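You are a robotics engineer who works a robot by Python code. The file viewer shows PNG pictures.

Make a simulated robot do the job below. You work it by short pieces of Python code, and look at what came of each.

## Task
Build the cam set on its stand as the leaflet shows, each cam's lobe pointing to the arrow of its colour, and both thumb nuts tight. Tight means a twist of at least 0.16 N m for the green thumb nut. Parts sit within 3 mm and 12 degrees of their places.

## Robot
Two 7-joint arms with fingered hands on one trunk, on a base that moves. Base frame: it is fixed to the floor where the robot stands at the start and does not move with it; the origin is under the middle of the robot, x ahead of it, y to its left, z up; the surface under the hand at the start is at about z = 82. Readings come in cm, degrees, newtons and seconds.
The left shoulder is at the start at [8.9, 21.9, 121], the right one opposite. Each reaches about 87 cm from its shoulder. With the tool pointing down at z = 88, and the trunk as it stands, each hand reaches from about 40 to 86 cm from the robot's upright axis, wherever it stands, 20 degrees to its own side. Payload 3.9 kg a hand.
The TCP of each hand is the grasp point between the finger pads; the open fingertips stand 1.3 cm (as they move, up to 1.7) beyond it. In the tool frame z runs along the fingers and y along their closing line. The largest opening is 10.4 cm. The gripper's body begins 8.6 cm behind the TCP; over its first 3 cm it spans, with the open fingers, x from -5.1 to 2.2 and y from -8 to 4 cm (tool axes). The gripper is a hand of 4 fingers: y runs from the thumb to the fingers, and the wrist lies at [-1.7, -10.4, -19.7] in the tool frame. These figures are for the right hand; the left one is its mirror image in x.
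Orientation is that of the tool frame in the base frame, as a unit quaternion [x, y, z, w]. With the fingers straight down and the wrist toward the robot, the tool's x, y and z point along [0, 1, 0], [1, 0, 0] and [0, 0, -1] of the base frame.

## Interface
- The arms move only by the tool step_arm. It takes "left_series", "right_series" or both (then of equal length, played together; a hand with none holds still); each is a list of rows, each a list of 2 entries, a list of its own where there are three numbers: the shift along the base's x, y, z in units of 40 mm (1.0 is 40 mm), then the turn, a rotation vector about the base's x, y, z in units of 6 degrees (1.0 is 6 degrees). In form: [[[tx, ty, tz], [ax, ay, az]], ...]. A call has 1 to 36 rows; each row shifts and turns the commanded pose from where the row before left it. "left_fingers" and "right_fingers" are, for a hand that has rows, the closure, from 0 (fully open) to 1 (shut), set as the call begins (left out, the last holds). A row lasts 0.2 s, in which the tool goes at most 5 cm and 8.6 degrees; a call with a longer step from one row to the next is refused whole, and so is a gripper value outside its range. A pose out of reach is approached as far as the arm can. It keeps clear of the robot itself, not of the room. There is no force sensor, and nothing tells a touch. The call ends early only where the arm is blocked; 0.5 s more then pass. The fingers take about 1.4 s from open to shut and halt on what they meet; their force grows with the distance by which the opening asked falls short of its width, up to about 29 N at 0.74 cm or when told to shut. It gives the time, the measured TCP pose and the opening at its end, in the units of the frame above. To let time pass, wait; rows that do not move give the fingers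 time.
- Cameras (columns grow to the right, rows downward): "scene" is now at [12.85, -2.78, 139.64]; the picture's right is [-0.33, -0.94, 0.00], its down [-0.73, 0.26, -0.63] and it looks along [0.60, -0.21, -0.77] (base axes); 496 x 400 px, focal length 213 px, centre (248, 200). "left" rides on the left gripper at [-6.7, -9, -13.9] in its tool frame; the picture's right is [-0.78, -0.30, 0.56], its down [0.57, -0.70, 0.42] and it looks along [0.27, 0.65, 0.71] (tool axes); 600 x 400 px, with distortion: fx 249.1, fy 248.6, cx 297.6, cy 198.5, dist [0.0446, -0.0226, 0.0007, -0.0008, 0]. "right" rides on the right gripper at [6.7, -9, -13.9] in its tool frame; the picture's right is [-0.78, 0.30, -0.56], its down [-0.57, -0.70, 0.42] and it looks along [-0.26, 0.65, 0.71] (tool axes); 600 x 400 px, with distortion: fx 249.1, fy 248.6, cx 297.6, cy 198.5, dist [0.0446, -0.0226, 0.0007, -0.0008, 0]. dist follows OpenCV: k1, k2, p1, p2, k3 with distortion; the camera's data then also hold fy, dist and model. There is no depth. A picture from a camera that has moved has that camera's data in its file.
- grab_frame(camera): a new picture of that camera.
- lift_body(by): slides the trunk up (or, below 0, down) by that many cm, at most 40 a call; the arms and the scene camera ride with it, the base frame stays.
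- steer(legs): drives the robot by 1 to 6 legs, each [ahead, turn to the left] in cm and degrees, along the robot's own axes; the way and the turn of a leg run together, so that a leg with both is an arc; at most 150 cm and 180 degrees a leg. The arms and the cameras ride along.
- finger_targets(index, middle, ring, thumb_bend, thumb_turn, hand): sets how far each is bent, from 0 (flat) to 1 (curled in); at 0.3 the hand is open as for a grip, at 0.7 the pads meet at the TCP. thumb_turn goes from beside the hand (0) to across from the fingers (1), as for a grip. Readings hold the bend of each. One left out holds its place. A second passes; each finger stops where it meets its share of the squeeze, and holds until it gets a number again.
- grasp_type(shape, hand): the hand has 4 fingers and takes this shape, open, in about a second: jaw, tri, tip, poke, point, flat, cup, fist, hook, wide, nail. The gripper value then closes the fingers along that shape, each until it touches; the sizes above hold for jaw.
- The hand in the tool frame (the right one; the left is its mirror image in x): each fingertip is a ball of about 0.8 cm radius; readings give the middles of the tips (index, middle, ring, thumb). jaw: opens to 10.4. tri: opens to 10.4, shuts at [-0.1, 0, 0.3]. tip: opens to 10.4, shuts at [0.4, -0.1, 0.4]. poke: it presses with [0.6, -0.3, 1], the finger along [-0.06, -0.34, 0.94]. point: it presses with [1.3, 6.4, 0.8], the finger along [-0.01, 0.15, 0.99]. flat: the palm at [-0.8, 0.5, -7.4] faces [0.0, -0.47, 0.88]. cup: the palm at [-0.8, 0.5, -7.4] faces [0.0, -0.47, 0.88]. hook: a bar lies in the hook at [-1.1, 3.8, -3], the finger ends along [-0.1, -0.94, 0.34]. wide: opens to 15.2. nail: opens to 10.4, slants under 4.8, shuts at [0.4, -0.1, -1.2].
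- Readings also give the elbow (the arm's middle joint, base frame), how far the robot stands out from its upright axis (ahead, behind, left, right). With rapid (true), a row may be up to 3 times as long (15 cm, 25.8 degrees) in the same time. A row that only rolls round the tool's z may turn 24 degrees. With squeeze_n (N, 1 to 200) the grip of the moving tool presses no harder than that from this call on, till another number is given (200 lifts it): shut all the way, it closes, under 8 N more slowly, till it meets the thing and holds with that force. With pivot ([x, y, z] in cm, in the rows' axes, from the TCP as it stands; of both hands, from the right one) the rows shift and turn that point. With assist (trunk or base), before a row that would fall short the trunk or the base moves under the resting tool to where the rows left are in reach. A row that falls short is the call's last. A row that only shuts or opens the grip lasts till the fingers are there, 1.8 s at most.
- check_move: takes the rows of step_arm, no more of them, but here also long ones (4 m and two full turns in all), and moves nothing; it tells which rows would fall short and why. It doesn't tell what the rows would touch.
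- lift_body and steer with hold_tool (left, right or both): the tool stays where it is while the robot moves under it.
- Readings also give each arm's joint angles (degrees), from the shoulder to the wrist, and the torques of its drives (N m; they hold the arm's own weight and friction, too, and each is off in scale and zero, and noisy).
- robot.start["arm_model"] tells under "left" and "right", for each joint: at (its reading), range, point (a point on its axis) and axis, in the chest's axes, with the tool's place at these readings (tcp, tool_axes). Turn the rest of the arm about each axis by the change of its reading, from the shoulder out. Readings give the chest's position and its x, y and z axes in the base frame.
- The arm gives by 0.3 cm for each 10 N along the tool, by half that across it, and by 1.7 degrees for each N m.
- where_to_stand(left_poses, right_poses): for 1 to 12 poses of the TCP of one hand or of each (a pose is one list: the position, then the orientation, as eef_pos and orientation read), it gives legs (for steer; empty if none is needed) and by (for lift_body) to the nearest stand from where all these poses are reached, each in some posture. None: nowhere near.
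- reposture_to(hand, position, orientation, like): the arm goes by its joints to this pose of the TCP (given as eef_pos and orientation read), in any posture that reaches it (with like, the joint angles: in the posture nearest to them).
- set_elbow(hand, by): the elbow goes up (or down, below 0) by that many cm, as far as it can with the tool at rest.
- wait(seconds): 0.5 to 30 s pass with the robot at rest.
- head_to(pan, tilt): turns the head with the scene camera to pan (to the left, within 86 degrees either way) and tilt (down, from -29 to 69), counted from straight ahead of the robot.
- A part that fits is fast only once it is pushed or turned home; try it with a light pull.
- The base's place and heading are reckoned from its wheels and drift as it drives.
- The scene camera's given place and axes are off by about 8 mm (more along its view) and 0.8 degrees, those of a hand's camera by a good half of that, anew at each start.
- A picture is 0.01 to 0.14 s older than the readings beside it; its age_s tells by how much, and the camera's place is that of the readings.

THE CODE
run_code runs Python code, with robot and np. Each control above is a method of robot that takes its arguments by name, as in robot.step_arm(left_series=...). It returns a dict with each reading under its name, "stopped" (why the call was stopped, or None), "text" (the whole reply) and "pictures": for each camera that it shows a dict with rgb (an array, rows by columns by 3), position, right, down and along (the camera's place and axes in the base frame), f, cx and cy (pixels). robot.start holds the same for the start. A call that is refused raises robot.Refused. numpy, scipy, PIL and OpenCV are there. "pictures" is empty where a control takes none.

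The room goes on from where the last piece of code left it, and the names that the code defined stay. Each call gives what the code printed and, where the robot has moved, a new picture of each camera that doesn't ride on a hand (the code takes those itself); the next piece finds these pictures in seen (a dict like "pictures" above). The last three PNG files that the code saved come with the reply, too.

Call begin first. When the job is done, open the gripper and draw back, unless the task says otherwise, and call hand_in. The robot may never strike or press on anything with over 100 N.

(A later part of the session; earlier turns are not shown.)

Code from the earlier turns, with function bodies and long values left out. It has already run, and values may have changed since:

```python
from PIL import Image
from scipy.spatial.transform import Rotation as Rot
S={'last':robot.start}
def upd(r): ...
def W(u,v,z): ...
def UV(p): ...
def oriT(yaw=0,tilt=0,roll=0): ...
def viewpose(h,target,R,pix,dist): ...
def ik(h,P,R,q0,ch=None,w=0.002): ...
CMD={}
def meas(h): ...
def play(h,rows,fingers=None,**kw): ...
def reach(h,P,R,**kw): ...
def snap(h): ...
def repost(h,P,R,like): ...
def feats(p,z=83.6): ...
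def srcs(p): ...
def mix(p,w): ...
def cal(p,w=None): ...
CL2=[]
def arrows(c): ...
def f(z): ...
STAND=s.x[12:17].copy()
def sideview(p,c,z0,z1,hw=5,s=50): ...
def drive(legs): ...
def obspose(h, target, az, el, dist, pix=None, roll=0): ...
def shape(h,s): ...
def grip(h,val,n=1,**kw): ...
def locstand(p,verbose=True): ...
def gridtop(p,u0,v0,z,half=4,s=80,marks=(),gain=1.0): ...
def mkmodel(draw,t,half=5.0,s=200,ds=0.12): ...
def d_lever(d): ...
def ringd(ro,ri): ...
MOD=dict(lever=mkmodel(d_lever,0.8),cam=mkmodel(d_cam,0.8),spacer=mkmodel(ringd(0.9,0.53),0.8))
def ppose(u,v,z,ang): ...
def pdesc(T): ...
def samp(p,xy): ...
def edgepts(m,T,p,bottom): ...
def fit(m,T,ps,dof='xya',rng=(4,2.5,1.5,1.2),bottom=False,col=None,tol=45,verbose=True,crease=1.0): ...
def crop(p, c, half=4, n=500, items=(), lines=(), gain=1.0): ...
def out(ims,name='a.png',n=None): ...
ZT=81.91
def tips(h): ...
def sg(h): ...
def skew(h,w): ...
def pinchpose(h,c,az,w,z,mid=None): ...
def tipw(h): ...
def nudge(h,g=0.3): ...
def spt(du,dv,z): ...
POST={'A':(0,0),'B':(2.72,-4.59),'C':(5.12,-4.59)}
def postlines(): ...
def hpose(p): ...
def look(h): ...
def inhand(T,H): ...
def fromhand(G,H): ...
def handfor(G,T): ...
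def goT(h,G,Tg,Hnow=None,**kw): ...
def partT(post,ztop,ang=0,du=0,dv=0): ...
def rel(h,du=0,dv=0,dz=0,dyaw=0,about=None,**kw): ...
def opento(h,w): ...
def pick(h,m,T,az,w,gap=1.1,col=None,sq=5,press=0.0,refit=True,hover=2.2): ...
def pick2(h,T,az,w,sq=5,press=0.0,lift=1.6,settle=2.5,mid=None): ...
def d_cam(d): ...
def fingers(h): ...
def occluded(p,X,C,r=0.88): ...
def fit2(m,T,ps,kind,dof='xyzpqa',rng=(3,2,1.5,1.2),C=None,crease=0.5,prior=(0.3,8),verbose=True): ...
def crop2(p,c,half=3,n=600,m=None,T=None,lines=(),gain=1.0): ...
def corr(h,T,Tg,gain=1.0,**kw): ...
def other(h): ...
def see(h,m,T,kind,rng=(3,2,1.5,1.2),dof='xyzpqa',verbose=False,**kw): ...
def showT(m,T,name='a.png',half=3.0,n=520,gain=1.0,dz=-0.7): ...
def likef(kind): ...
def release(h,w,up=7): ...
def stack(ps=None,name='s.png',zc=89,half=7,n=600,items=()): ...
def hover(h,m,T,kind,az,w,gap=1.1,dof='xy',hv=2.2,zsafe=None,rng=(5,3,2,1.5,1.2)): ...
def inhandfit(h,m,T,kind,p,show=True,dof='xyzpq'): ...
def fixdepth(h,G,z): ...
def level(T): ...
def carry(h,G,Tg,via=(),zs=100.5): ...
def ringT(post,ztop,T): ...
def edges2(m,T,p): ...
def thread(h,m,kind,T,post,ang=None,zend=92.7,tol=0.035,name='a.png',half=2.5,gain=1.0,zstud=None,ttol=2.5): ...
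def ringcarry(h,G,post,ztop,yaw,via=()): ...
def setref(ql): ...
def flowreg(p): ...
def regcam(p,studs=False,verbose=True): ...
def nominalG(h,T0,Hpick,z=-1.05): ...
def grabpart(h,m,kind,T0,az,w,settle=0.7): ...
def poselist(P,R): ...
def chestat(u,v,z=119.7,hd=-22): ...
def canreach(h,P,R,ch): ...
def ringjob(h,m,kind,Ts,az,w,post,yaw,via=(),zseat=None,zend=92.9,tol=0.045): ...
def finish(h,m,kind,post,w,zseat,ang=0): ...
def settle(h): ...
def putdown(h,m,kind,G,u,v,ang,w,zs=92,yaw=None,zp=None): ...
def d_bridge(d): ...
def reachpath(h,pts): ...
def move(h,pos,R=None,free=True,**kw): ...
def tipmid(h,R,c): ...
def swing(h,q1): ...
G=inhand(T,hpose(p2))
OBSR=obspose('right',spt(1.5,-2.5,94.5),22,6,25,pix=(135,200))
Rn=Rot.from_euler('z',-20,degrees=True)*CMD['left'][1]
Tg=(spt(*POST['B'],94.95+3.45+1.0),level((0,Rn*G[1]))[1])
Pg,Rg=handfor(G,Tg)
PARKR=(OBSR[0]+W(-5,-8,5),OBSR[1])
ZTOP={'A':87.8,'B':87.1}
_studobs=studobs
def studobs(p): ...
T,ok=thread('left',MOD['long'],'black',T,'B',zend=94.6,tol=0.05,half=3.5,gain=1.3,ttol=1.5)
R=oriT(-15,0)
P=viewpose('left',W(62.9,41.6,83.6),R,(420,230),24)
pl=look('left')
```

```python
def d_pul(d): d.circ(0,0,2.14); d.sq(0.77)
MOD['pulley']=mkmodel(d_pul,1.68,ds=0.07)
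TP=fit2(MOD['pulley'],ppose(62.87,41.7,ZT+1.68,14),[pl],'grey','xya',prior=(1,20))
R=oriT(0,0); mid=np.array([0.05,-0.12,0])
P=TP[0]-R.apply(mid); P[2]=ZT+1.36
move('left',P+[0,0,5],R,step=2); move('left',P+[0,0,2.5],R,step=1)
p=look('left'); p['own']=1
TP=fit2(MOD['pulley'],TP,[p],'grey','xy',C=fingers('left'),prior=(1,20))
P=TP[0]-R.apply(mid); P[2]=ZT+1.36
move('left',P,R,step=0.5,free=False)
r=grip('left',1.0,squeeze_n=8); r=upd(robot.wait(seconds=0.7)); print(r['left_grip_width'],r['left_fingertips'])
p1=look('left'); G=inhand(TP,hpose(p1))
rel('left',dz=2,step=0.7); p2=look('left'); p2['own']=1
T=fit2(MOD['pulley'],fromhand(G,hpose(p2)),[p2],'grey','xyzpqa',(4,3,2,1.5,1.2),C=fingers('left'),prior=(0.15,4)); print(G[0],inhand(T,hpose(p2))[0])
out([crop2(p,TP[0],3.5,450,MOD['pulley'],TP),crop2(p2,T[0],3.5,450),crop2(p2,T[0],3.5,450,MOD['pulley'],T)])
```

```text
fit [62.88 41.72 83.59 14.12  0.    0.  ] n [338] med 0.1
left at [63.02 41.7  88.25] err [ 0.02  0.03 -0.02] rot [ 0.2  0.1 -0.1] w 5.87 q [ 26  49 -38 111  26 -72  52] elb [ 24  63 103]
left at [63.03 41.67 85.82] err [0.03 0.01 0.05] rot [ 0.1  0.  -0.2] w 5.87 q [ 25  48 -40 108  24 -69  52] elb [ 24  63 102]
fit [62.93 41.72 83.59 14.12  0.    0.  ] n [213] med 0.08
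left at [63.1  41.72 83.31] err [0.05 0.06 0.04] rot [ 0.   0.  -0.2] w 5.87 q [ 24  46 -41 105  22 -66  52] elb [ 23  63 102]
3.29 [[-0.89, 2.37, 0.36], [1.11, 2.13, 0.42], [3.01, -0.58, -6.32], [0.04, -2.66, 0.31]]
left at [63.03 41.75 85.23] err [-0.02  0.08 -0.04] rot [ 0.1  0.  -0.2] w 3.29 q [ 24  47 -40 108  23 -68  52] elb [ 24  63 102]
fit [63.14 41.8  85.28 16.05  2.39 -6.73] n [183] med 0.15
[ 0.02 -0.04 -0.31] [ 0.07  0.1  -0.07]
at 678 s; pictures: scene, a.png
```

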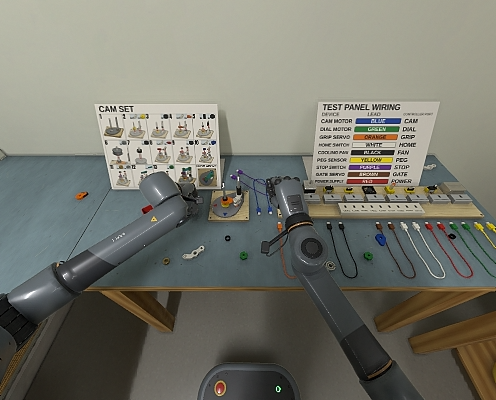

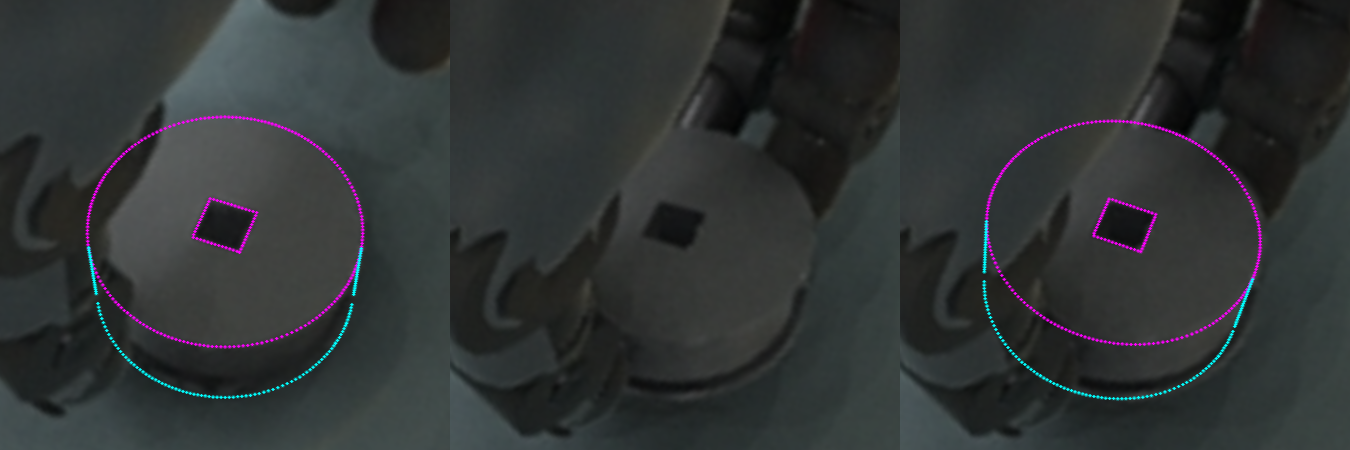

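```python
T=carry('left',G,partT('A',94.95+1.68+1.0,-90),via=[(W(61,40,100),oriT(-60,0))],zs=101)
q=regcam(look('left')); q['own']=1; o=regcam(look('right'),True); S['ps']=(q,o)
out([crop2(p,T[0]-[0,0,1.2],3.5,650,MOD['pulley'],T,postlines()) for p in S['ps']])
```

```text
left at [65.32 30.3  97.25] err [ 0.04 -0.03 -0.07] rot [-0.2  0.2 -0.2] w 3.21 q [ 59  34 -34  73  93 -92 -62] elb [ 37  53 111]
reg left 3 [] [ 0.06 -0.   -0.01  0.03  0.04  0.01] res 1.6
reg right 0 [('A', 0.09, 4.4), ('B', 0.1, 2.4), ('C', -0.17, 2.6)] [-0.04 -0.01 -0.07 -0.01 -0.01 -0.  ] res 13.8
at 687 s; pictures: scene, a.png
```

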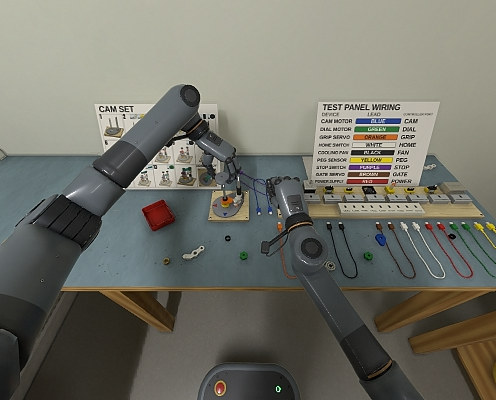

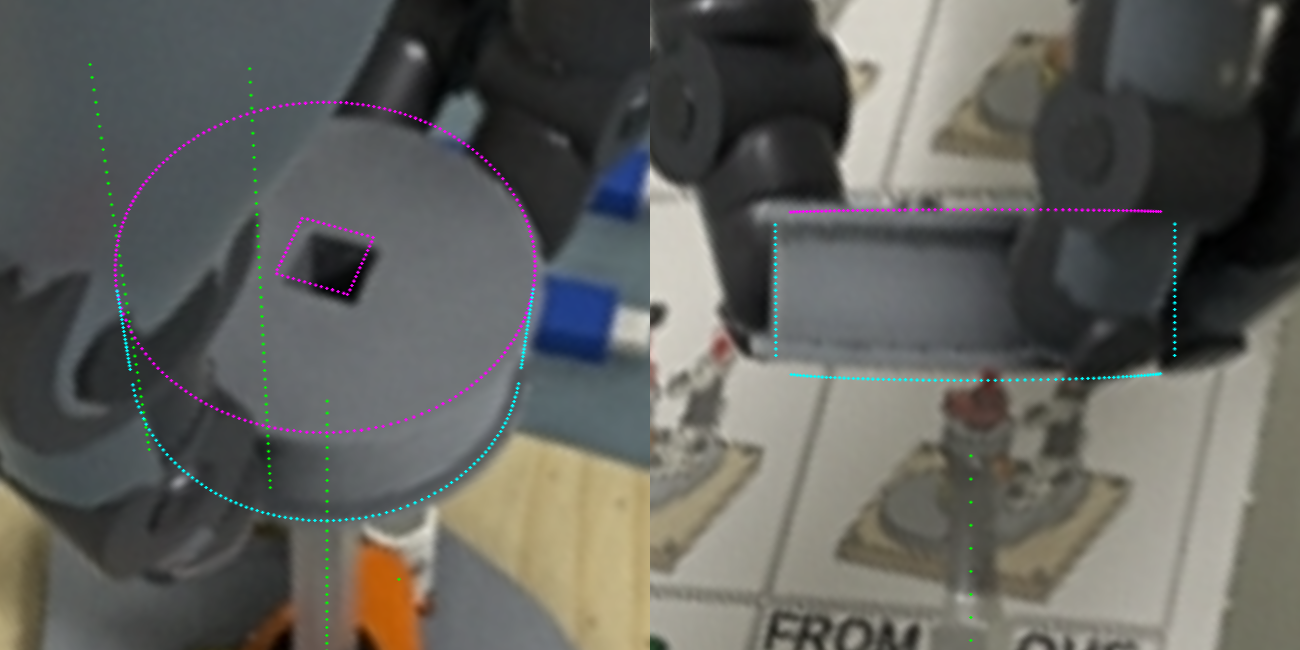

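```python
_edges3=edges2
def edges2(m,T,p):
    L=_edges3(m,T,p)
    if m.get('flange'):
        k=(L[3]!=3)|(L[0][:,2]>-0.2)|(L[0][:,2]<-m['t']+0.2); L=[l[k] for l in L]
    return L
MOD['pulley']['flange']=True
def fingers(h):
    P,R=meas(h); t=np.array(S['last'][h+'_fingertips']); C=[]; sh=S['last'][h+'_shape']
    if sh=='nail': L=((t[0],np.array([0.15*sg(h),2.0,-0.5])),(t[3],np.array([0,-2.0,-0.6])))
    else: L=[(t[0],np.array([0.15*sg(h),1.1,-1.7])),(t[3],np.array([0,-1.0,-1.9]))]+([(t[1],np.array([0,1.1,-1.7]))] if sh=='tri' else [])
    for a,d in L:
        for k in np.linspace(0,1.2,7): C.append(P+R.apply(a+k*d))
    return np.array(C)
def studobs(p):
    o=[o for o in _studobs(p) if o[4]>2.2]
    if p['hand']=='right': o=[x for x in o if x[0]!='C']
    return o
o=regcam(look('right'),True); S['ps']=(q,o)
T=fit2(MOD['pulley'],T,S['ps'],'grey',C=fingers('left'),rng=(4,3,2,1.5,1.2),prior=(0.2,4))
showT(MOD['pulley'],T,half=3.2,n=600,dz=-1.2)
```

```text
reg right 0 [] [0. 0. 0. 0. 0. 0.] res 0.0
fit [ 65.17  30.59  97.74 -93.98  -0.87  -1.57] n [234, 109] med 0.17
at 687 s; pictures: a.png
```

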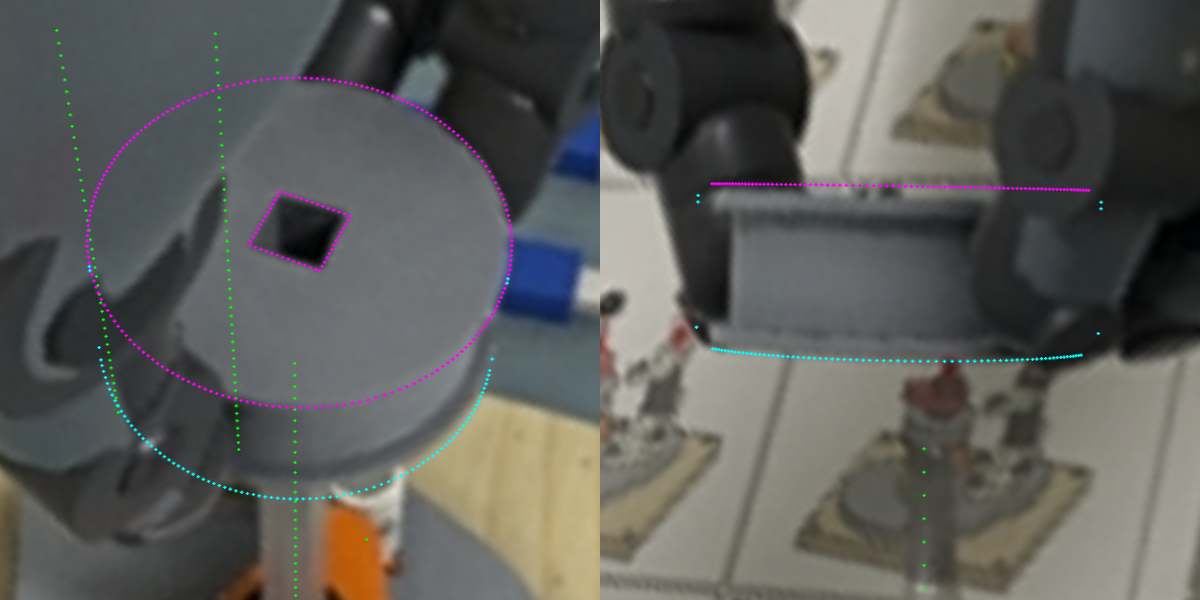

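```python
MOD['pulley']=mkmodel(d_pul,1.58,ds=0.07); MOD['pulley']['flange']=True
e1=W(np.sin(np.radians(28)),-np.cos(np.radians(28)),0)
OFF={'right':-0.09*e1,'left':np.zeros(3)}
def obsv(h,verbose=False):
    p=look(h); p['position']=p['position']+OFF[h]; return regcam(p,True,verbose=verbose)
def see(h,m,T,kind,rng=(3,2,1.5,1.2),dof='xyzpqa',verbose=False,**kw):
    q=regcam(look(h),verbose=verbose); q['own']=1; o=obsv(other(h),verbose)
    T=fit2(m,T,[q,o],kind,dof,rng,C=fingers(h),**kw); S['ps']=(q,o); return T
m=MOD['pulley']
T=see('left',m,(T[0]-[0,0,0.05],T[1]),'grey',prior=(0.2,4),verbose=True)
for i in range(2):
    Tg=partT('A',94.95+1.58+0.3,-90); corr('left',T,Tg); T=see('left',m,Tg,'grey',prior=(0.2,3),verbose=True)
print(UV(Tg[0])); showT(m,T,half=3.2,n=600,dz=-1.2)
```

```text
reg left 3 [] [ 0.06 -0.   -0.01  0.03  0.05  0.02] res 1.6
reg right 0 [('B', 0.01, 2.3)] [-0.01 -0.   -0.    0.   -0.    0.  ] res 0.1
fit [ 65.21  30.5   97.62 -90.4   -0.26  -2.2 ] n [226, 103] med 0.15
reg left 3 [] [ 0.05 -0.01 -0.02  0.03  0.04  0.01] res 1.2
reg right 0 [('B', 0.01, 2.3)] [-0.01 -0.   -0.    0.   -0.    0.  ] res 0.1
fit [ 65.36  30.38  96.94 -88.23  -1.08   0.2 ] n [229, 108] med 0.15
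reg left 3 [] [ 0.06 -0.01 -0.03  0.02  0.05  0.02] res 0.7
reg right 0 [('B', -0.01, 2.4)] [ 0.  0.  0. -0.  0. -0.] res 0.0
fit [ 65.38  30.4   96.73 -90.39   0.85   0.06] n [226, 99] med 0.16
[65.31 30.37 96.83]
at 688 s; pictures: scene, a.png
```

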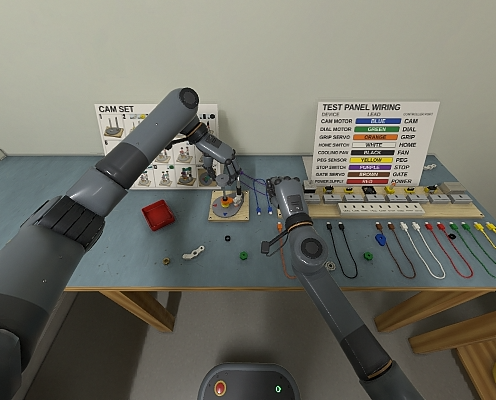

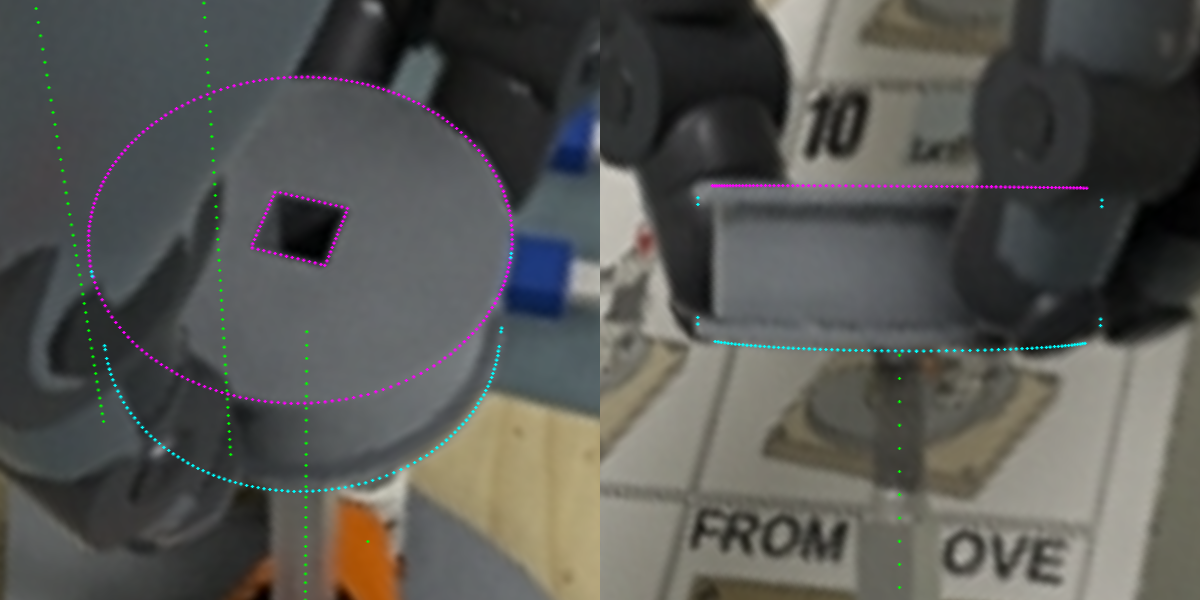

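```python
Tg=partT('A',96.7,-90); corr('left',(T[0],Tg[1]),Tg)
rel('left',dz=-1.6,step=0.25)
T=see('left',m,partT('A',95.1,-90),'grey',prior=(0.2,3),verbose=True)
showT(m,T,half=3.2,n=500,dz=-1.2)
Image.fromarray(gridtop(S['ps'][0],65.31,30.37,T[0][2],1.2,200,gain=1.4)).save('b.png')
```

```text
left at [65.37 30.14 94.82] err [ 0.11 -0.01  0.05] rot [-0.4 -0.3 -0.2] w 3.12 q [ 58  32 -34  70  93 -91 -66] elb [ 37  53 110]
reg left 3 [] [ 0.08  0.02 -0.05  0.01  0.05  0.03] res 1.4
reg right 0 [] [0. 0. 0. 0. 0. 0.] res 0.0
fit [ 65.27  30.34  95.09 -88.32  -0.65   0.35] n [224, 98] med 0.13
at 690 s; pictures: scene, a.png, b.png
```

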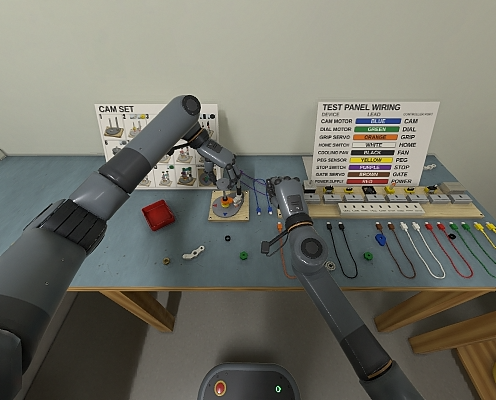

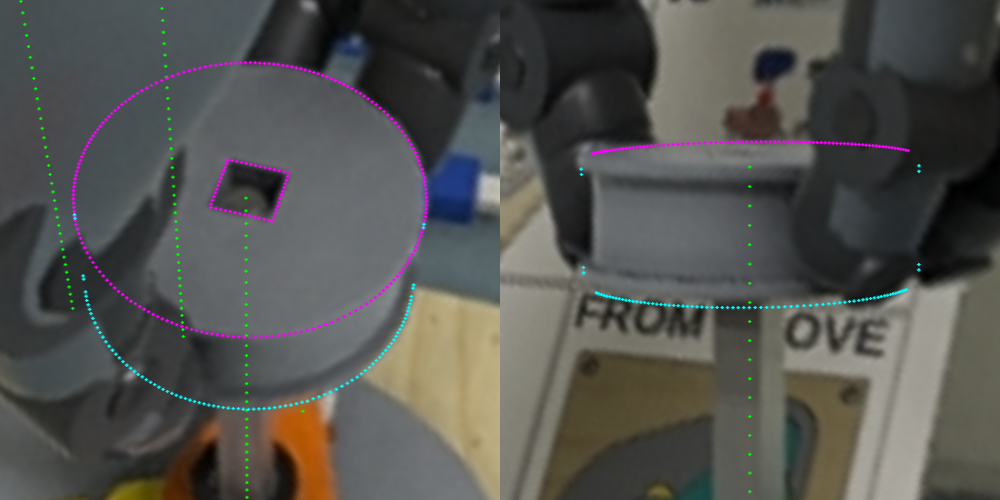

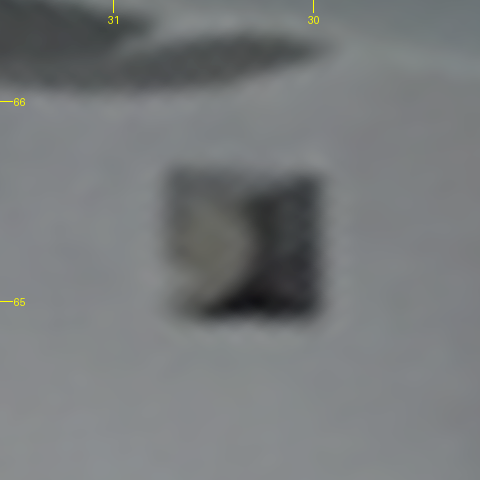

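```python
rel('left',0.03,0.03,0,quiet=True)
rel('left',dz=-0.7,step=0.12)
T=see('left',m,partT('A',94.45,-90),'grey',prior=(0.3,4),rng=(5,3,2,1.5,1.2)); print(S['last']['left_fingertips'])
showT(m,T,half=3.2,n=450,dz=-1.2)
```

```text
left at [65.41 30.21 94.05] err [ 0.11  0.04 -0.01] rot [-0.3 -0.3 -0.2] w 3.12 q [ 58  32 -34  69  93 -90 -67] elb [ 37  53 110]
fit [ 65.31  30.41  94.4  -86.59   0.31   0.54] n [213, 102] med 0.11
[[-0.89, 2.37, 0.36], [1.11, 2.13, 0.42], [3.02, -0.39, -6.42], [0.04, -2.66, 0.31]]
at 692 s; pictures: scene, a.png
```

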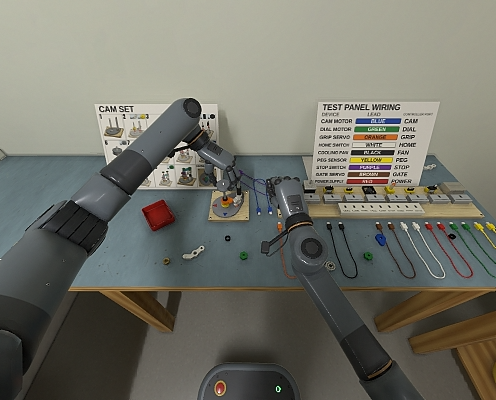

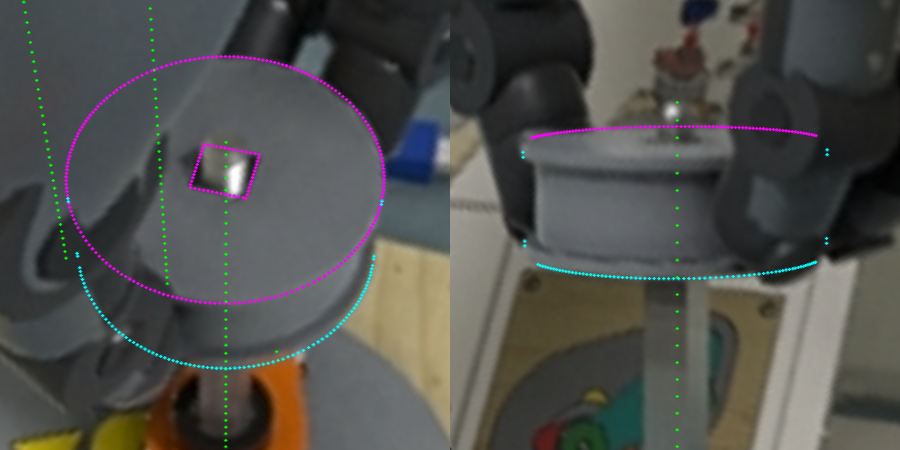

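```python
rel('left',dz=-1.2,step=0.2)
r=grip('left',0.5); print(r['left_grip_width'],r['left_fingertips'])
pl=look('left'); rel('left',0,0,7,step=1.2,free=True,quiet=True)
stack(ps=[obsv('right'),regcam(look('left'),verbose=False)],items=[(m,partT('A',89.4,-90))],n=500)
fit2(m,partT('A',89.4,-90),S['ps'],'grey',dof='z'); ZTOP['A']=89.4
```

```text
left at [65.38 30.25 92.9 ] err [0.08 0.08 0.03] rot [-0.3 -0.3 -0.2] w 3.12 q [ 57  31 -35  68  92 -90 -68] elb [ 37  53 109]
5.2 [[-1.03, 3.26, 0.42], [1.07, 3.36, 0.44], [2.98, -0.63, -5.44], [0.01, -3.56, 0.28]]
fit [ 65.31  30.37  89.41 -89.6    0.     0.  ] n [311, 310] med 0.18
at 697 s; pictures: scene, s.png
```

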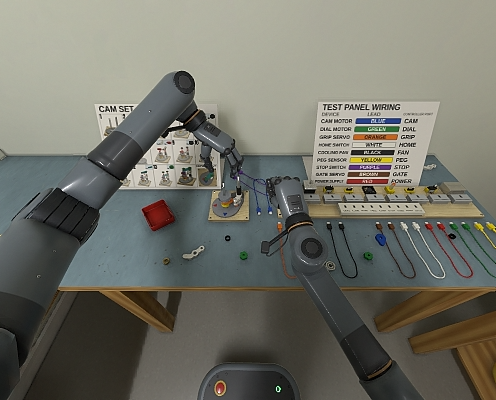

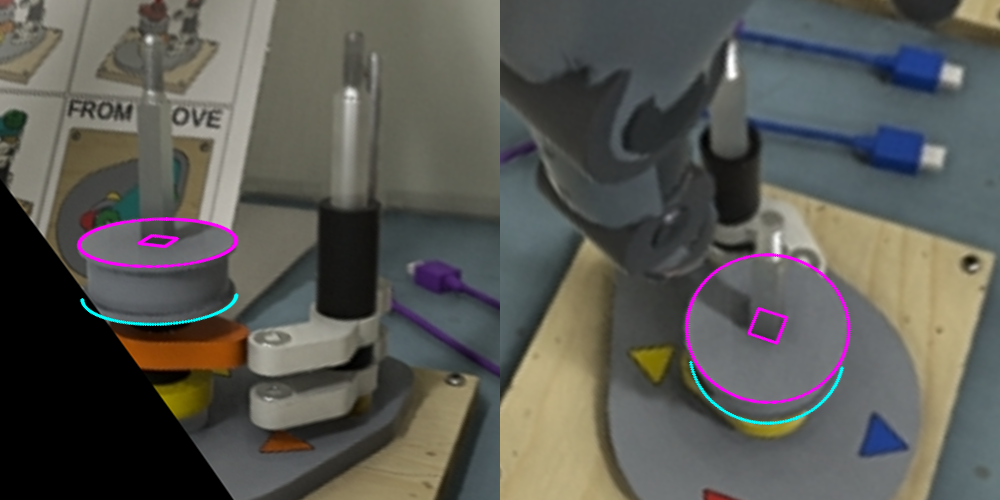

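```python
move('right',*PARKR,quiet=True)
if reach('right',W(52,-14,104),oriT(5,15)): move('right',W(52,-14,104),oriT(5,15))
move('left',W(56,38,101),oriT(-80,0),quiet=True)
shape('left','nail')
pl=look('left')
Tl2=fit2(MOD['lever'],ppose(47.7,38.4,ZT+0.8,-47),[pl],'white','xya',(6,4,3,2,1.5,1.2),prior=(1,20))
Image.fromarray(gridtop(pl,47,42,82.7,7,45)).save('a.png')
```

```text
right at [ 52.07 -13.99 103.92] err [ 0.07  0.01 -0.08] rot [-0.2  0.1  0.1] w 0.02 q [-49  89  37 137  49 -38  49] elb [  4 -29 122]
fit [ 47.72  38.29  82.71 -46.34   0.     0.  ] n [251] med 0.13
at 703 s; pictures: scene, a.png
```

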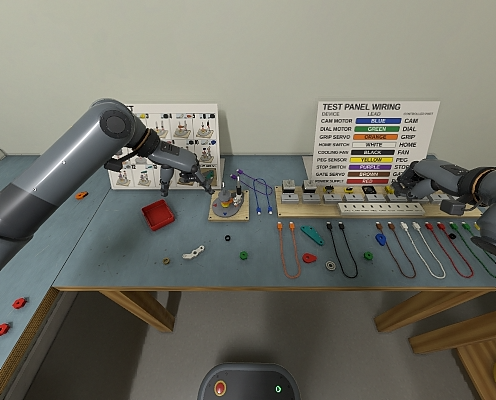

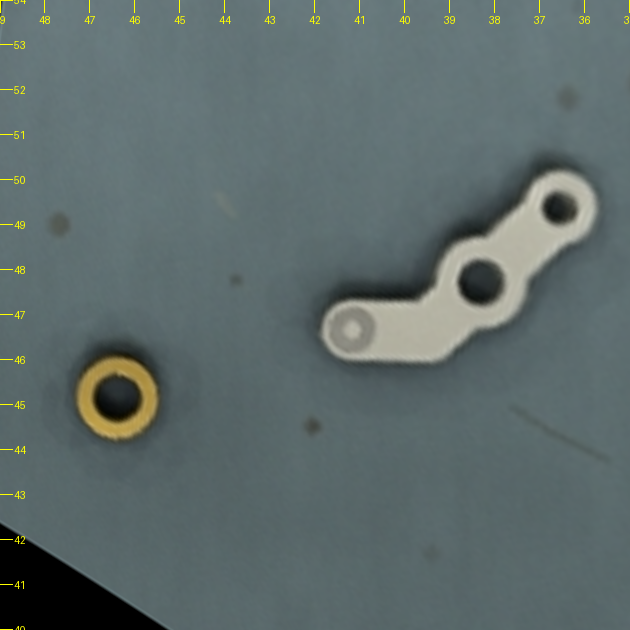

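```python
MOD['bush']=mkmodel(ringd(0.9,0.53),0.78,ds=0.08)
Tbr=fit2(MOD['bush'],ppose(45.15,46.4,ZT+0.78,0),[pl],'brass','xy',prior=(1,20))
az=-130
Tl2=hover('left',MOD['lever'],Tl2,'white',az,2.04,dof='xya',zsafe=92)
G=grabpart('left',MOD['lever'],'white',Tl2,az,2.04)
Tl2=putdown('left',MOD['lever'],'white',G,53.5,19.5,-12,2.04,zs=87)
```

```text
fit [45.15 46.39 82.69  0.    0.    0.  ] n [147] med 0.14
left at [48.07 38.07 83.82] err [-0.05  0.03  0.07] rot [-0.2  0.2  0. ] w 3.14 q [ 25  52 -33 109  93 -86 -72] elb [ 24  65 104]
fit [ 47.73  38.27  82.71 -46.6    0.     0.  ] n [174] med 0.11
left at [48.16 38.03 81.65] err [0.04 0.01 0.1 ] rot [-0.1  0.1  0.1] w 3.15 q [ 25  50 -34 107  91 -84 -74] elb [ 24  64 104]
closed 2.06 (array([-0.84,  1.54, -1.22]), array([-0.02, -2.05, -1.26]))
lifted 1.43
settled 1.44 (array([-0.81,  1.31, -1.15]), array([-0.12, -1.84, -1.32]))
left at [54.06 19.31 82.67] err [ 0.03 -0.01  0.01] rot [ 0.3 -0.1 -0. ] w 1.44 q [ 35  30 -48 102  61 -66 -24] elb [ 29  55 100]
fit [ 53.54  19.44  82.71 -12.99   0.     0.  ] n [199] med 0.13
at 723 s; pictures: scene, a.png
```

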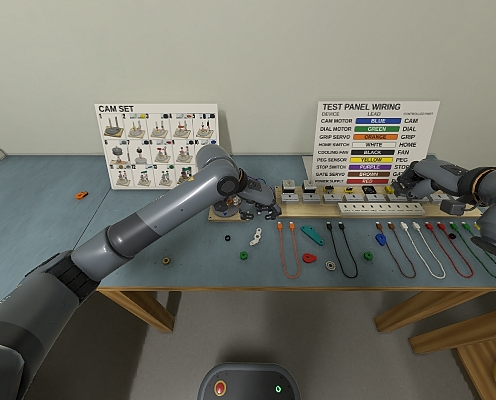

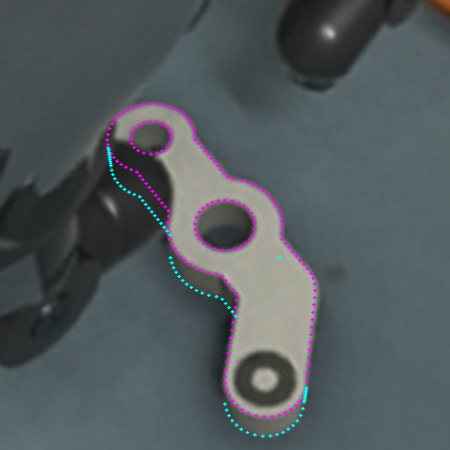

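```python
Tbr=hover('left',MOD['bush'],Tbr,'brass',-70,1.8,zsafe=91)
G=grabpart('left',MOD['bush'],'brass',Tbr,-70,1.8)
Tbr=putdown('left',MOD['bush'],'brass',G,43.5,17.5,0,1.8,zs=87,yaw=-35)
```

```text
left at [45.6  46.64 83.8 ] err [0.04 0.02 0.05] rot [-0.   0.2  0.3] w 2.95 q [-12  60 -10 130  67 -58 -23] elb [  8  69 105]
fit [45.27 46.37 82.69  0.    0.    0.  ] n [153] med 0.12
left at [45.63 46.61 81.6 ] err [-0.05  0.01  0.05] rot [-0.   0.1  0.3] w 2.95 q [-12  59 -13 128  65 -56 -24] elb [  8  69 104]
closed 1.3 (array([-0.77,  1.17, -1.17]), array([-0.05, -1.71, -1.38]))
lifted 1.23
settled 1.23 (array([-0.79,  1.11, -1.21]), array([ 0.03, -1.64, -1.45]))
left at [44.08 17.69 82.75] err [0.12 0.01 0.11] rot [-0.1 -0.3 -0. ] w 1.08 q [ 12  24 -58 122   3 -75  33] elb [18 53 93]
fit [43.46 17.4  82.69 19.64  0.    0.  ] n [139] med 0.08
at 744 s; pictures: scene, a.png
```

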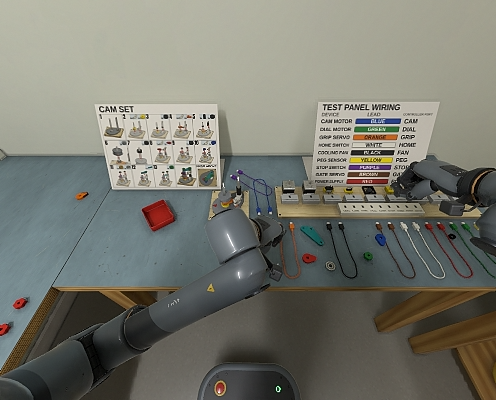

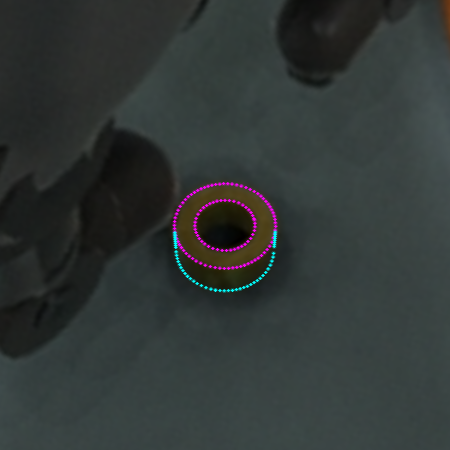

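```python
move('left',W(52,34,102),oriT(-40,10),quiet=True)
shape('left','fist')
OBS=obspose('left',spt(1.5,-2.5,94.5),-32,6,24,pix=(460,200)); PARK=(OBS[0]+W(-6,6,7),OBS[1])
assert reach('left',*PARK); move('left',*PARK); move('left',*OBS[:2])
ql=regcam(look('left'),True); OFF['left']=ql['position']-look('left')['position']; print(UV(OFF['left']))
q,e=ik('right',W(55,-8,104),oriT(20,5),np.array([20,40,-10,135,45,-95,25.])); print(q.round(),e); swing('right',q)
repost('right',W(55,-8,104),oriT(20,5),q)
shape('right','nail')
move('right',W(54,18,99),oriT(45,0),quiet=True)
Ts=hover('right',MOD['spacer'],ppose(53.05,28.95,ZT+0.7,0),'black',62,1.8,zsafe=92)
```

```text
left at [ 58.45  47.24 105.24] err [0.05 0.15 0.04] rot [-0.1 -0.1  0.3] w 0.01 q [-15  21   6 136  54 -24 -25] elb [ 5 55 93]
left at [64.35 41.14 98.22] err [-0.05  0.05  0.02] rot [-0.1 -0.1  0.3] w 0.01 q [ -6  15  -6 120  49 -16 -32] elb [10 51 92]
reg left 1 [('A', -0.03, 6.6), ('A', -0.02, 3.4), ('B', -0.04, 6.8), ('B', -0.04, 3.7), ('C', -0.0, 4.3), ('C', -0.02, 5.4)] [ 0.01 -0.01 -0.06 -0.   -0.02  0.03] res 1.4
[-0.06 -0.01 -0.01]
[ 10.  46.   8. 130.  54. -88.  11.] 0.000463892715495356
swing min [ 51.98 -19.02 103.36] max [ 55.    -8.   104.93]
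None [ 55.    -7.88 104.07] [  7.3  57.7   5.6 130.8  59.9 -79.6  15.7]
right at [53.47 28.74 83.79] err [0.04 0.07 0.04] rot [-0.1  0.1 -0.1] w 2.92 q [ 34  26 -58 107  28 -65  26] elb [29 -9 99]
fit [53.12 28.93 82.61  0.    0.    0.  ] n [117] med 0.24
at 764 s; pictures: scene, a.png
```

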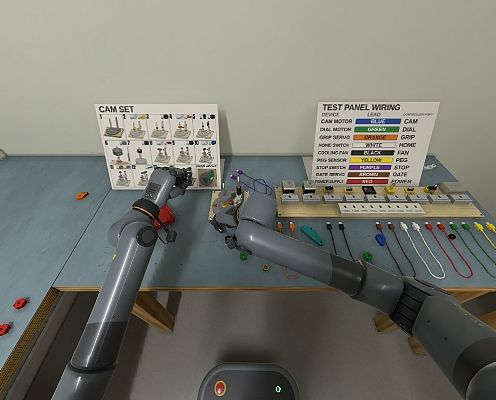

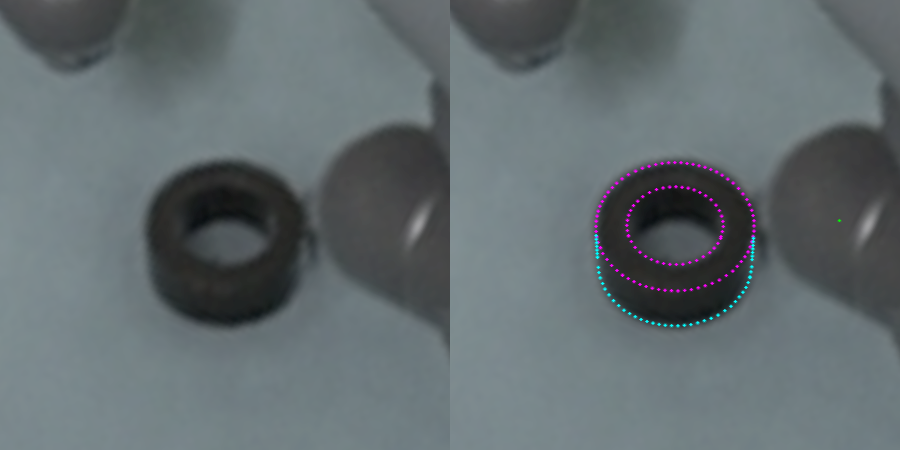

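```python
OFF['left']=np.zeros(3)
T,ok=ringjob('right',MOD['spacer'],'black',Ts,62,1.8,'A',45,(),90.2,zend=92.7)
```

```text
right at [53.53 28.65 81.66] err [ 0.02 -0.01  0.11] rot [ 0.1  0.  -0.1] w 2.93 q [ 33  26 -59 104  26 -62  26] elb [28 -9 98]
closed 1.94 (array([ 0.75,  1.35, -1.22]), array([ 0.11, -1.79, -1.31]))
lifted 1.24
settled 1.18 (array([ 0.74,  1.03, -1.17]), array([-0.02, -1.74, -1.27]))
right at [65.94 30.3  95.53] err [ 0.1  -0.05  0.03] rot [-0.1 -0.2 -0.2] w 1.18 q [ 55  18 -47  86  44 -71  17] elb [ 36  -3 106]
fit [65.31 30.45 96.61 -1.82  0.29 -0.61] n [94, 59] med 0.17
fit [65.32 30.39 95.92 -1.82 -0.03  0.67] n [91, 33] med 0.12
fit [65.28 30.38 94.37 -1.82 -0.    0.  ] n [103, 57] med 0.24
fit [65.25 30.32 93.5  -1.81  0.79 -2.07] n [88, 60] med 0.24
ok True w 1.31
opened 2.64
seat fit [65.31 30.37 90.14  0.4   0.    0.  ] n [121, 106] med 0.26
at 781 s; pictures: scene, a.png, s.png
```

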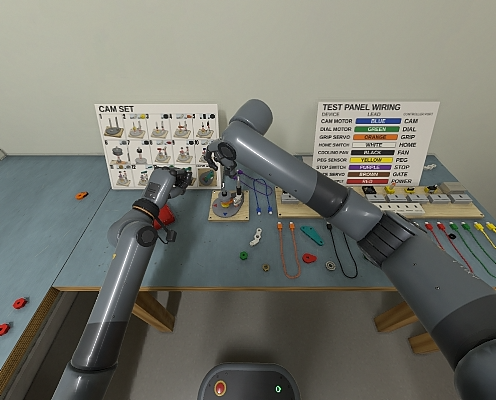

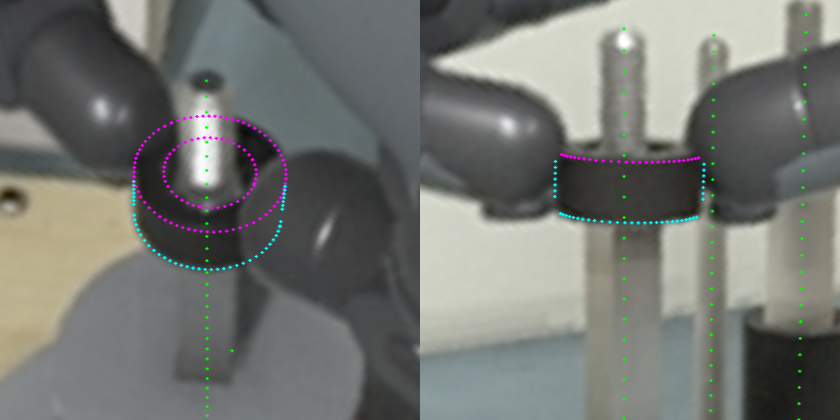

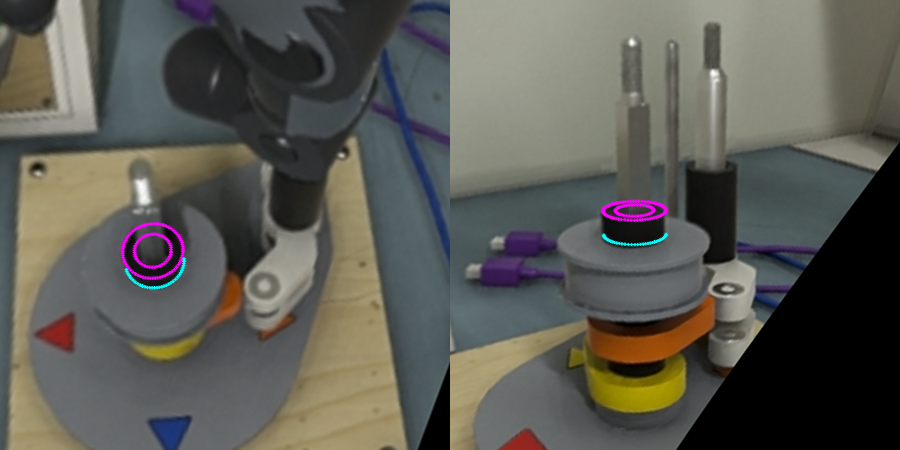

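```python
ZTOP.update(A=90.2,B=90.2)
move('right',W(57,22,100),None,quiet=True)
Tl2=hover('right',MOD['lever'],Tl2,'white',77,2.04,dof='xya',zsafe=94)
G=grabpart('right',MOD['lever'],'white',Tl2,77,2.04)
T=carry('right',G,partT('B',96.7,0))
T=see('right',MOD['lever'],T,'white',rng=(5,4,3,2,1.5,1.2),verbose=True); showT(MOD['lever'],T,half=3.6)
```

```text
right at [53.94 19.31 83.72] err [-0.05  0.03 -0.03] rot [-0.2  0.1  0. ] w 3.25 q [ 28  38 -46 112  50 -63  -5] elb [ 25 -15 100]
fit [ 53.54  19.44  82.71 -13.18   0.     0.  ] n [197] med 0.11
right at [53.99 19.32 81.52] err [ 0.01  0.05 -0.03] rot [0.4 0.1 0.1] w 3.25 q [ 27  37 -47 110  50 -60  -7] elb [ 25 -15 100]
closed 1.57 (array([ 0.78,  1.35, -1.17]), array([ 0.16, -1.79, -1.33]))
lifted 1.47
settled 1.47 (array([ 0.78,  1.35, -1.17]), array([-0.02, -1.73, -1.29]))
right at [68.58 25.85 95.7 ] err [ 0.03 -0.03  0.05] rot [-0.  -0.3 -0.1] w 1.47 q [ 62  21 -41  71  74 -72 -30] elb [ 39  -4 110]
reg right 2 [] [-0.09 -0.03  0.06  0.06 -0.05 -0.03] res 0.9
reg left 1 [('A', -0.03, 4.9), ('B', -0.04, 5.6), ('C', -0.0, 3.3), ('C', -0.0, 3.1)] [ 0.04  0.   -0.05 -0.03 -0.06  0.03] res 1.4
fit [67.99 25.69 96.73  5.52 -0.72 -2.36] n [158, 63] med 0.14
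at 798 s; pictures: scene, a.png
```

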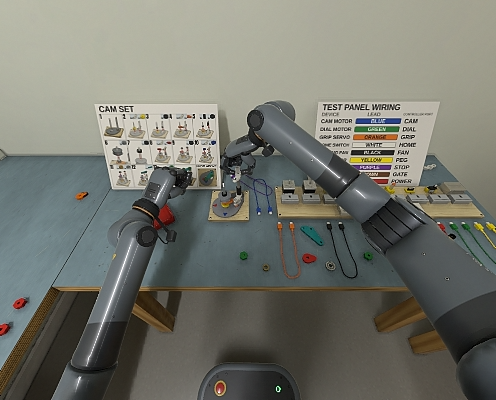

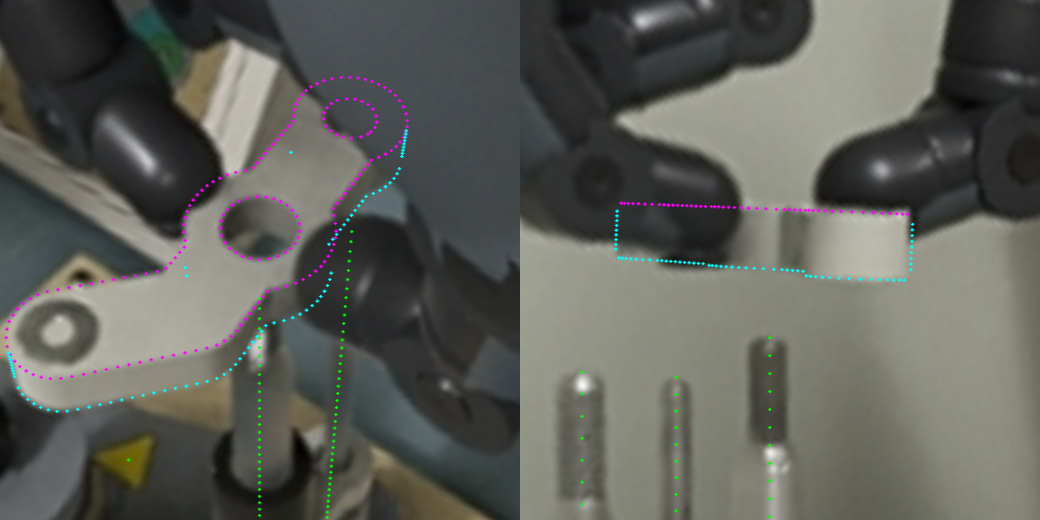

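```python
T,ok=thread('right',MOD['lever'],'white',T,'B',ang=0.0,zend=93.0,half=3.5,tol=0.06)
if ok:
    finish('right',MOD['lever'],'white','B',2.04,91.03)
    move('right',W(54,10,100),oriT(10,0),quiet=True)
    Tr=hover('right',MOD['cam'],ppose(46.3,4.95,ZT+0.8,-91),'red',-15,3.0,dof='xya',zsafe=92)
```

```text
fit [68.1  25.86 96.09  0.58  1.51 -0.58] n [164, 59] med 0.12
fit [68.13 25.77 94.48  0.13 -0.89  0.04] n [166, 59] med 0.13
fit [68.15 25.74 93.67  0.27 -0.77 -1.05] n [151, 53] med 0.12
ok True w 1.55
opened 2.85
seat fit [68.1  25.79 91.04  0.4   0.    0.  ] n [216, 107] med 0.33
right at [46.22  4.51 83.81] err [0.08 0.01 0.06] rot [-0.  -0.3  0.1] w 4.2 q [  7  47 -50 132  -3 -94  87] elb [ 15 -20  99]
fit [ 46.34   4.87  82.71 -91.42   0.     0.  ] n [158] med 0.19
at 814 s; pictures: scene, s.png, a.png
```

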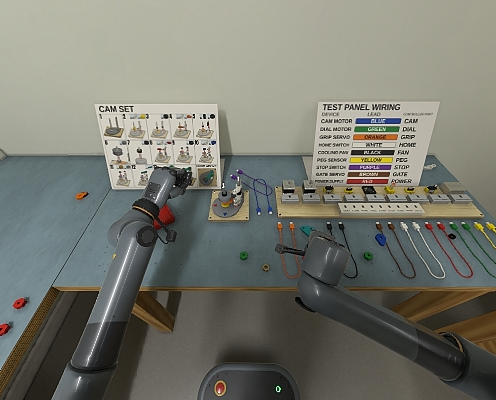

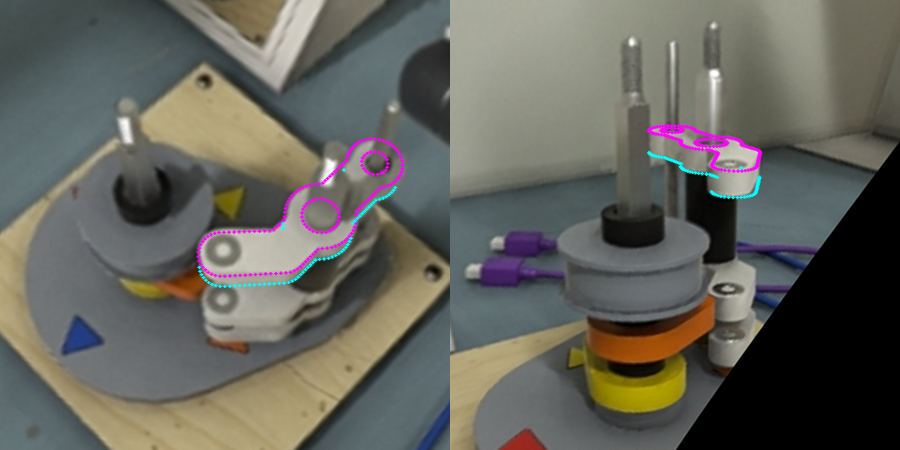

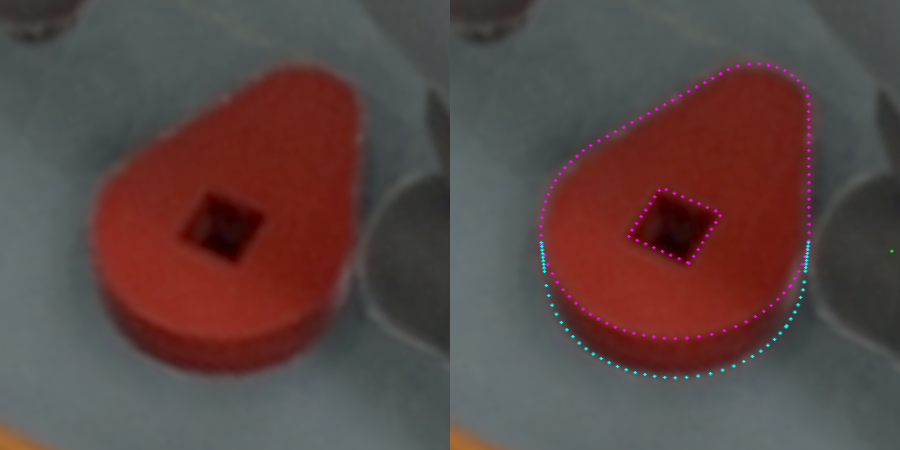

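```python
G=grabpart('right',MOD['cam'],'red',Tr,-15,3.0)
Tr=putdown('right',MOD['cam'],'red',G,52.5,19,32,3.0,zs=87)
azr=pdesc(Tr)[3]-90+15
Tr=hover('right',MOD['cam'],Tr,'red',azr,3.0,dof='xya',zsafe=89)
```

```text
right at [46.16  4.44 81.52] err [-0.03  0.02 -0.03] rot [0.1 0.2 0.1] w 4.2 q [  6  46 -52 129  -5 -91  88] elb [ 15 -20  99]
closed 2.54 (array([ 0.96,  1.8 , -1.24]), array([ 0.09, -2.22, -1.26]))
lifted 2.36
settled 2.36 (array([ 0.96,  1.8 , -1.24]), array([ 0.03, -2.14, -1.29]))
right at [52.81 19.17 82.63] err [-0.19 -0.06 -0.03] rot [ 0.2 -0.1  0. ] w 2.36 q [ 47  45 -59 102  88 -59 -44] elb [ 32 -16 107]
fit [52.55 18.98 82.71 32.67  0.    0.  ] n [159] med 0.25
right at [52.15 18.64 83.73] err [-0.06 -0.01 -0.02] rot [-0.2 -0.1  0. ] w 4.11 q [  64   31  -88  108   44 -108  146] elb [ 38  -8 111]
fit [52.46 19.07 82.71 33.65  0.    0.  ] n [178] med 0.22
at 841 s; pictures: scene, a.png
```

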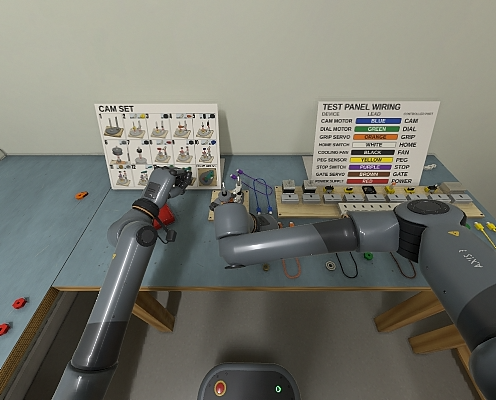

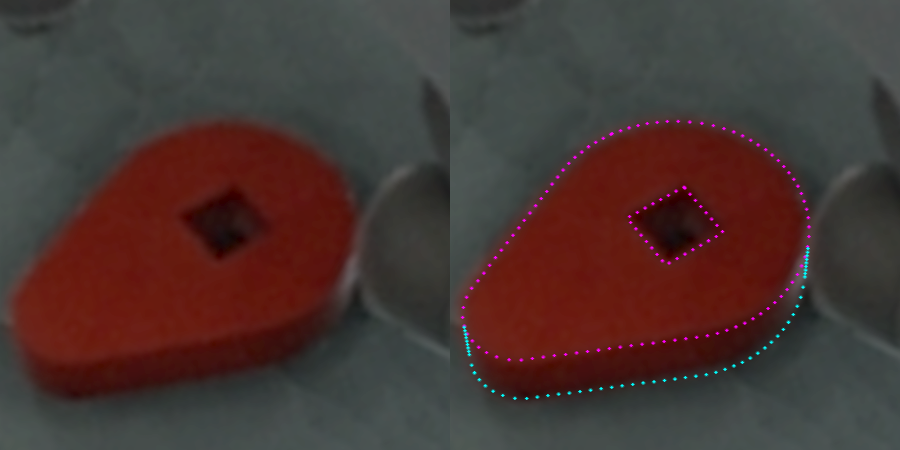

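```python
azr=-52
P,R=pinchpose('right',Tr[0],azr,3.0,ZT-0.36)
assert reachpath('right',[(P+[0,0,2.2],R),(P,R),(P+[0,0,4],R)])
move('right',P+[0,0,2.2],R)
G=grabpart('right',MOD['cam'],'red',Tr,azr,3.0)
move('right',CMD['right'][0]+[0,0,4],oriT(-45,0),step=1.5,rstep=4)
move('right',W(54,19,95),oriT(-10,0),step=2,rstep=5)
T=carry('right',G,partT('A',96.7,90))
T=see('right',MOD['cam'],T,'red',rng=(5,4,3,2,1.5,1.2),verbose=True); showT(MOD['cam'],T,half=3.2)
```

```text
right at [52.01 18.83 83.69] err [-0.06  0.02 -0.06] rot [ 0.   0.2 -0.1] w 4.11 q [  63   28  -84  104   47 -113  152] elb [ 38  -6 109]
right at [52.03 18.79 81.67] err [-0.04 -0.02  0.12] rot [-0.1  0.1  0.1] w 4.12 q [  62   26  -86  102   45 -111  152] elb [ 37  -6 108]
closed 2.36 (array([ 0.88,  1.83, -1.07]), array([ 0.18, -2.17, -1.29]))
lifted 2.31
settled 2.31 (array([ 0.92,  1.79, -1.28]), array([-0.01, -2.17, -1.31]))
right at [51.98 18.8  87.25] err [-0.07 -0.02  0.06] rot [-0.1  0.1 -0. ] w 2.31 q [  67   35  -86  115   43 -107  138] elb [ 38  -9 112]
right at [53.92 18.99 94.94] err [-0.08 -0.01 -0.06] rot [0.1 0.2 0.2] w 2.31 q [ 75  51 -85 127  41 -87 107] elb [ 37 -15 119]
right at [65.4  29.9  95.65] err [-0.04  0.03  0.  ] rot [-0.1 -0.2  0.1] w 2.3 q [ 83  26 -84  89  48 -78  94] elb [ 41  -3 119]
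reg right 2 [] [-0.07 -0.03 -0.    0.03 -0.06 -0.02] res 0.7
reg left 1 [('A', 0.01, 9.3), ('A', 0.03, 3.4), ('B', -0.0, 8.1), ('C', 0.03, 6.3)] [-0.02  0.06 -0.06 -0.02  0.01  0.04] res 1.2
fit [65.24 30.5  96.66 91.16 -1.9  -0.57] n [117, 65] med 0.13
at 854 s; pictures: scene, a.png
```

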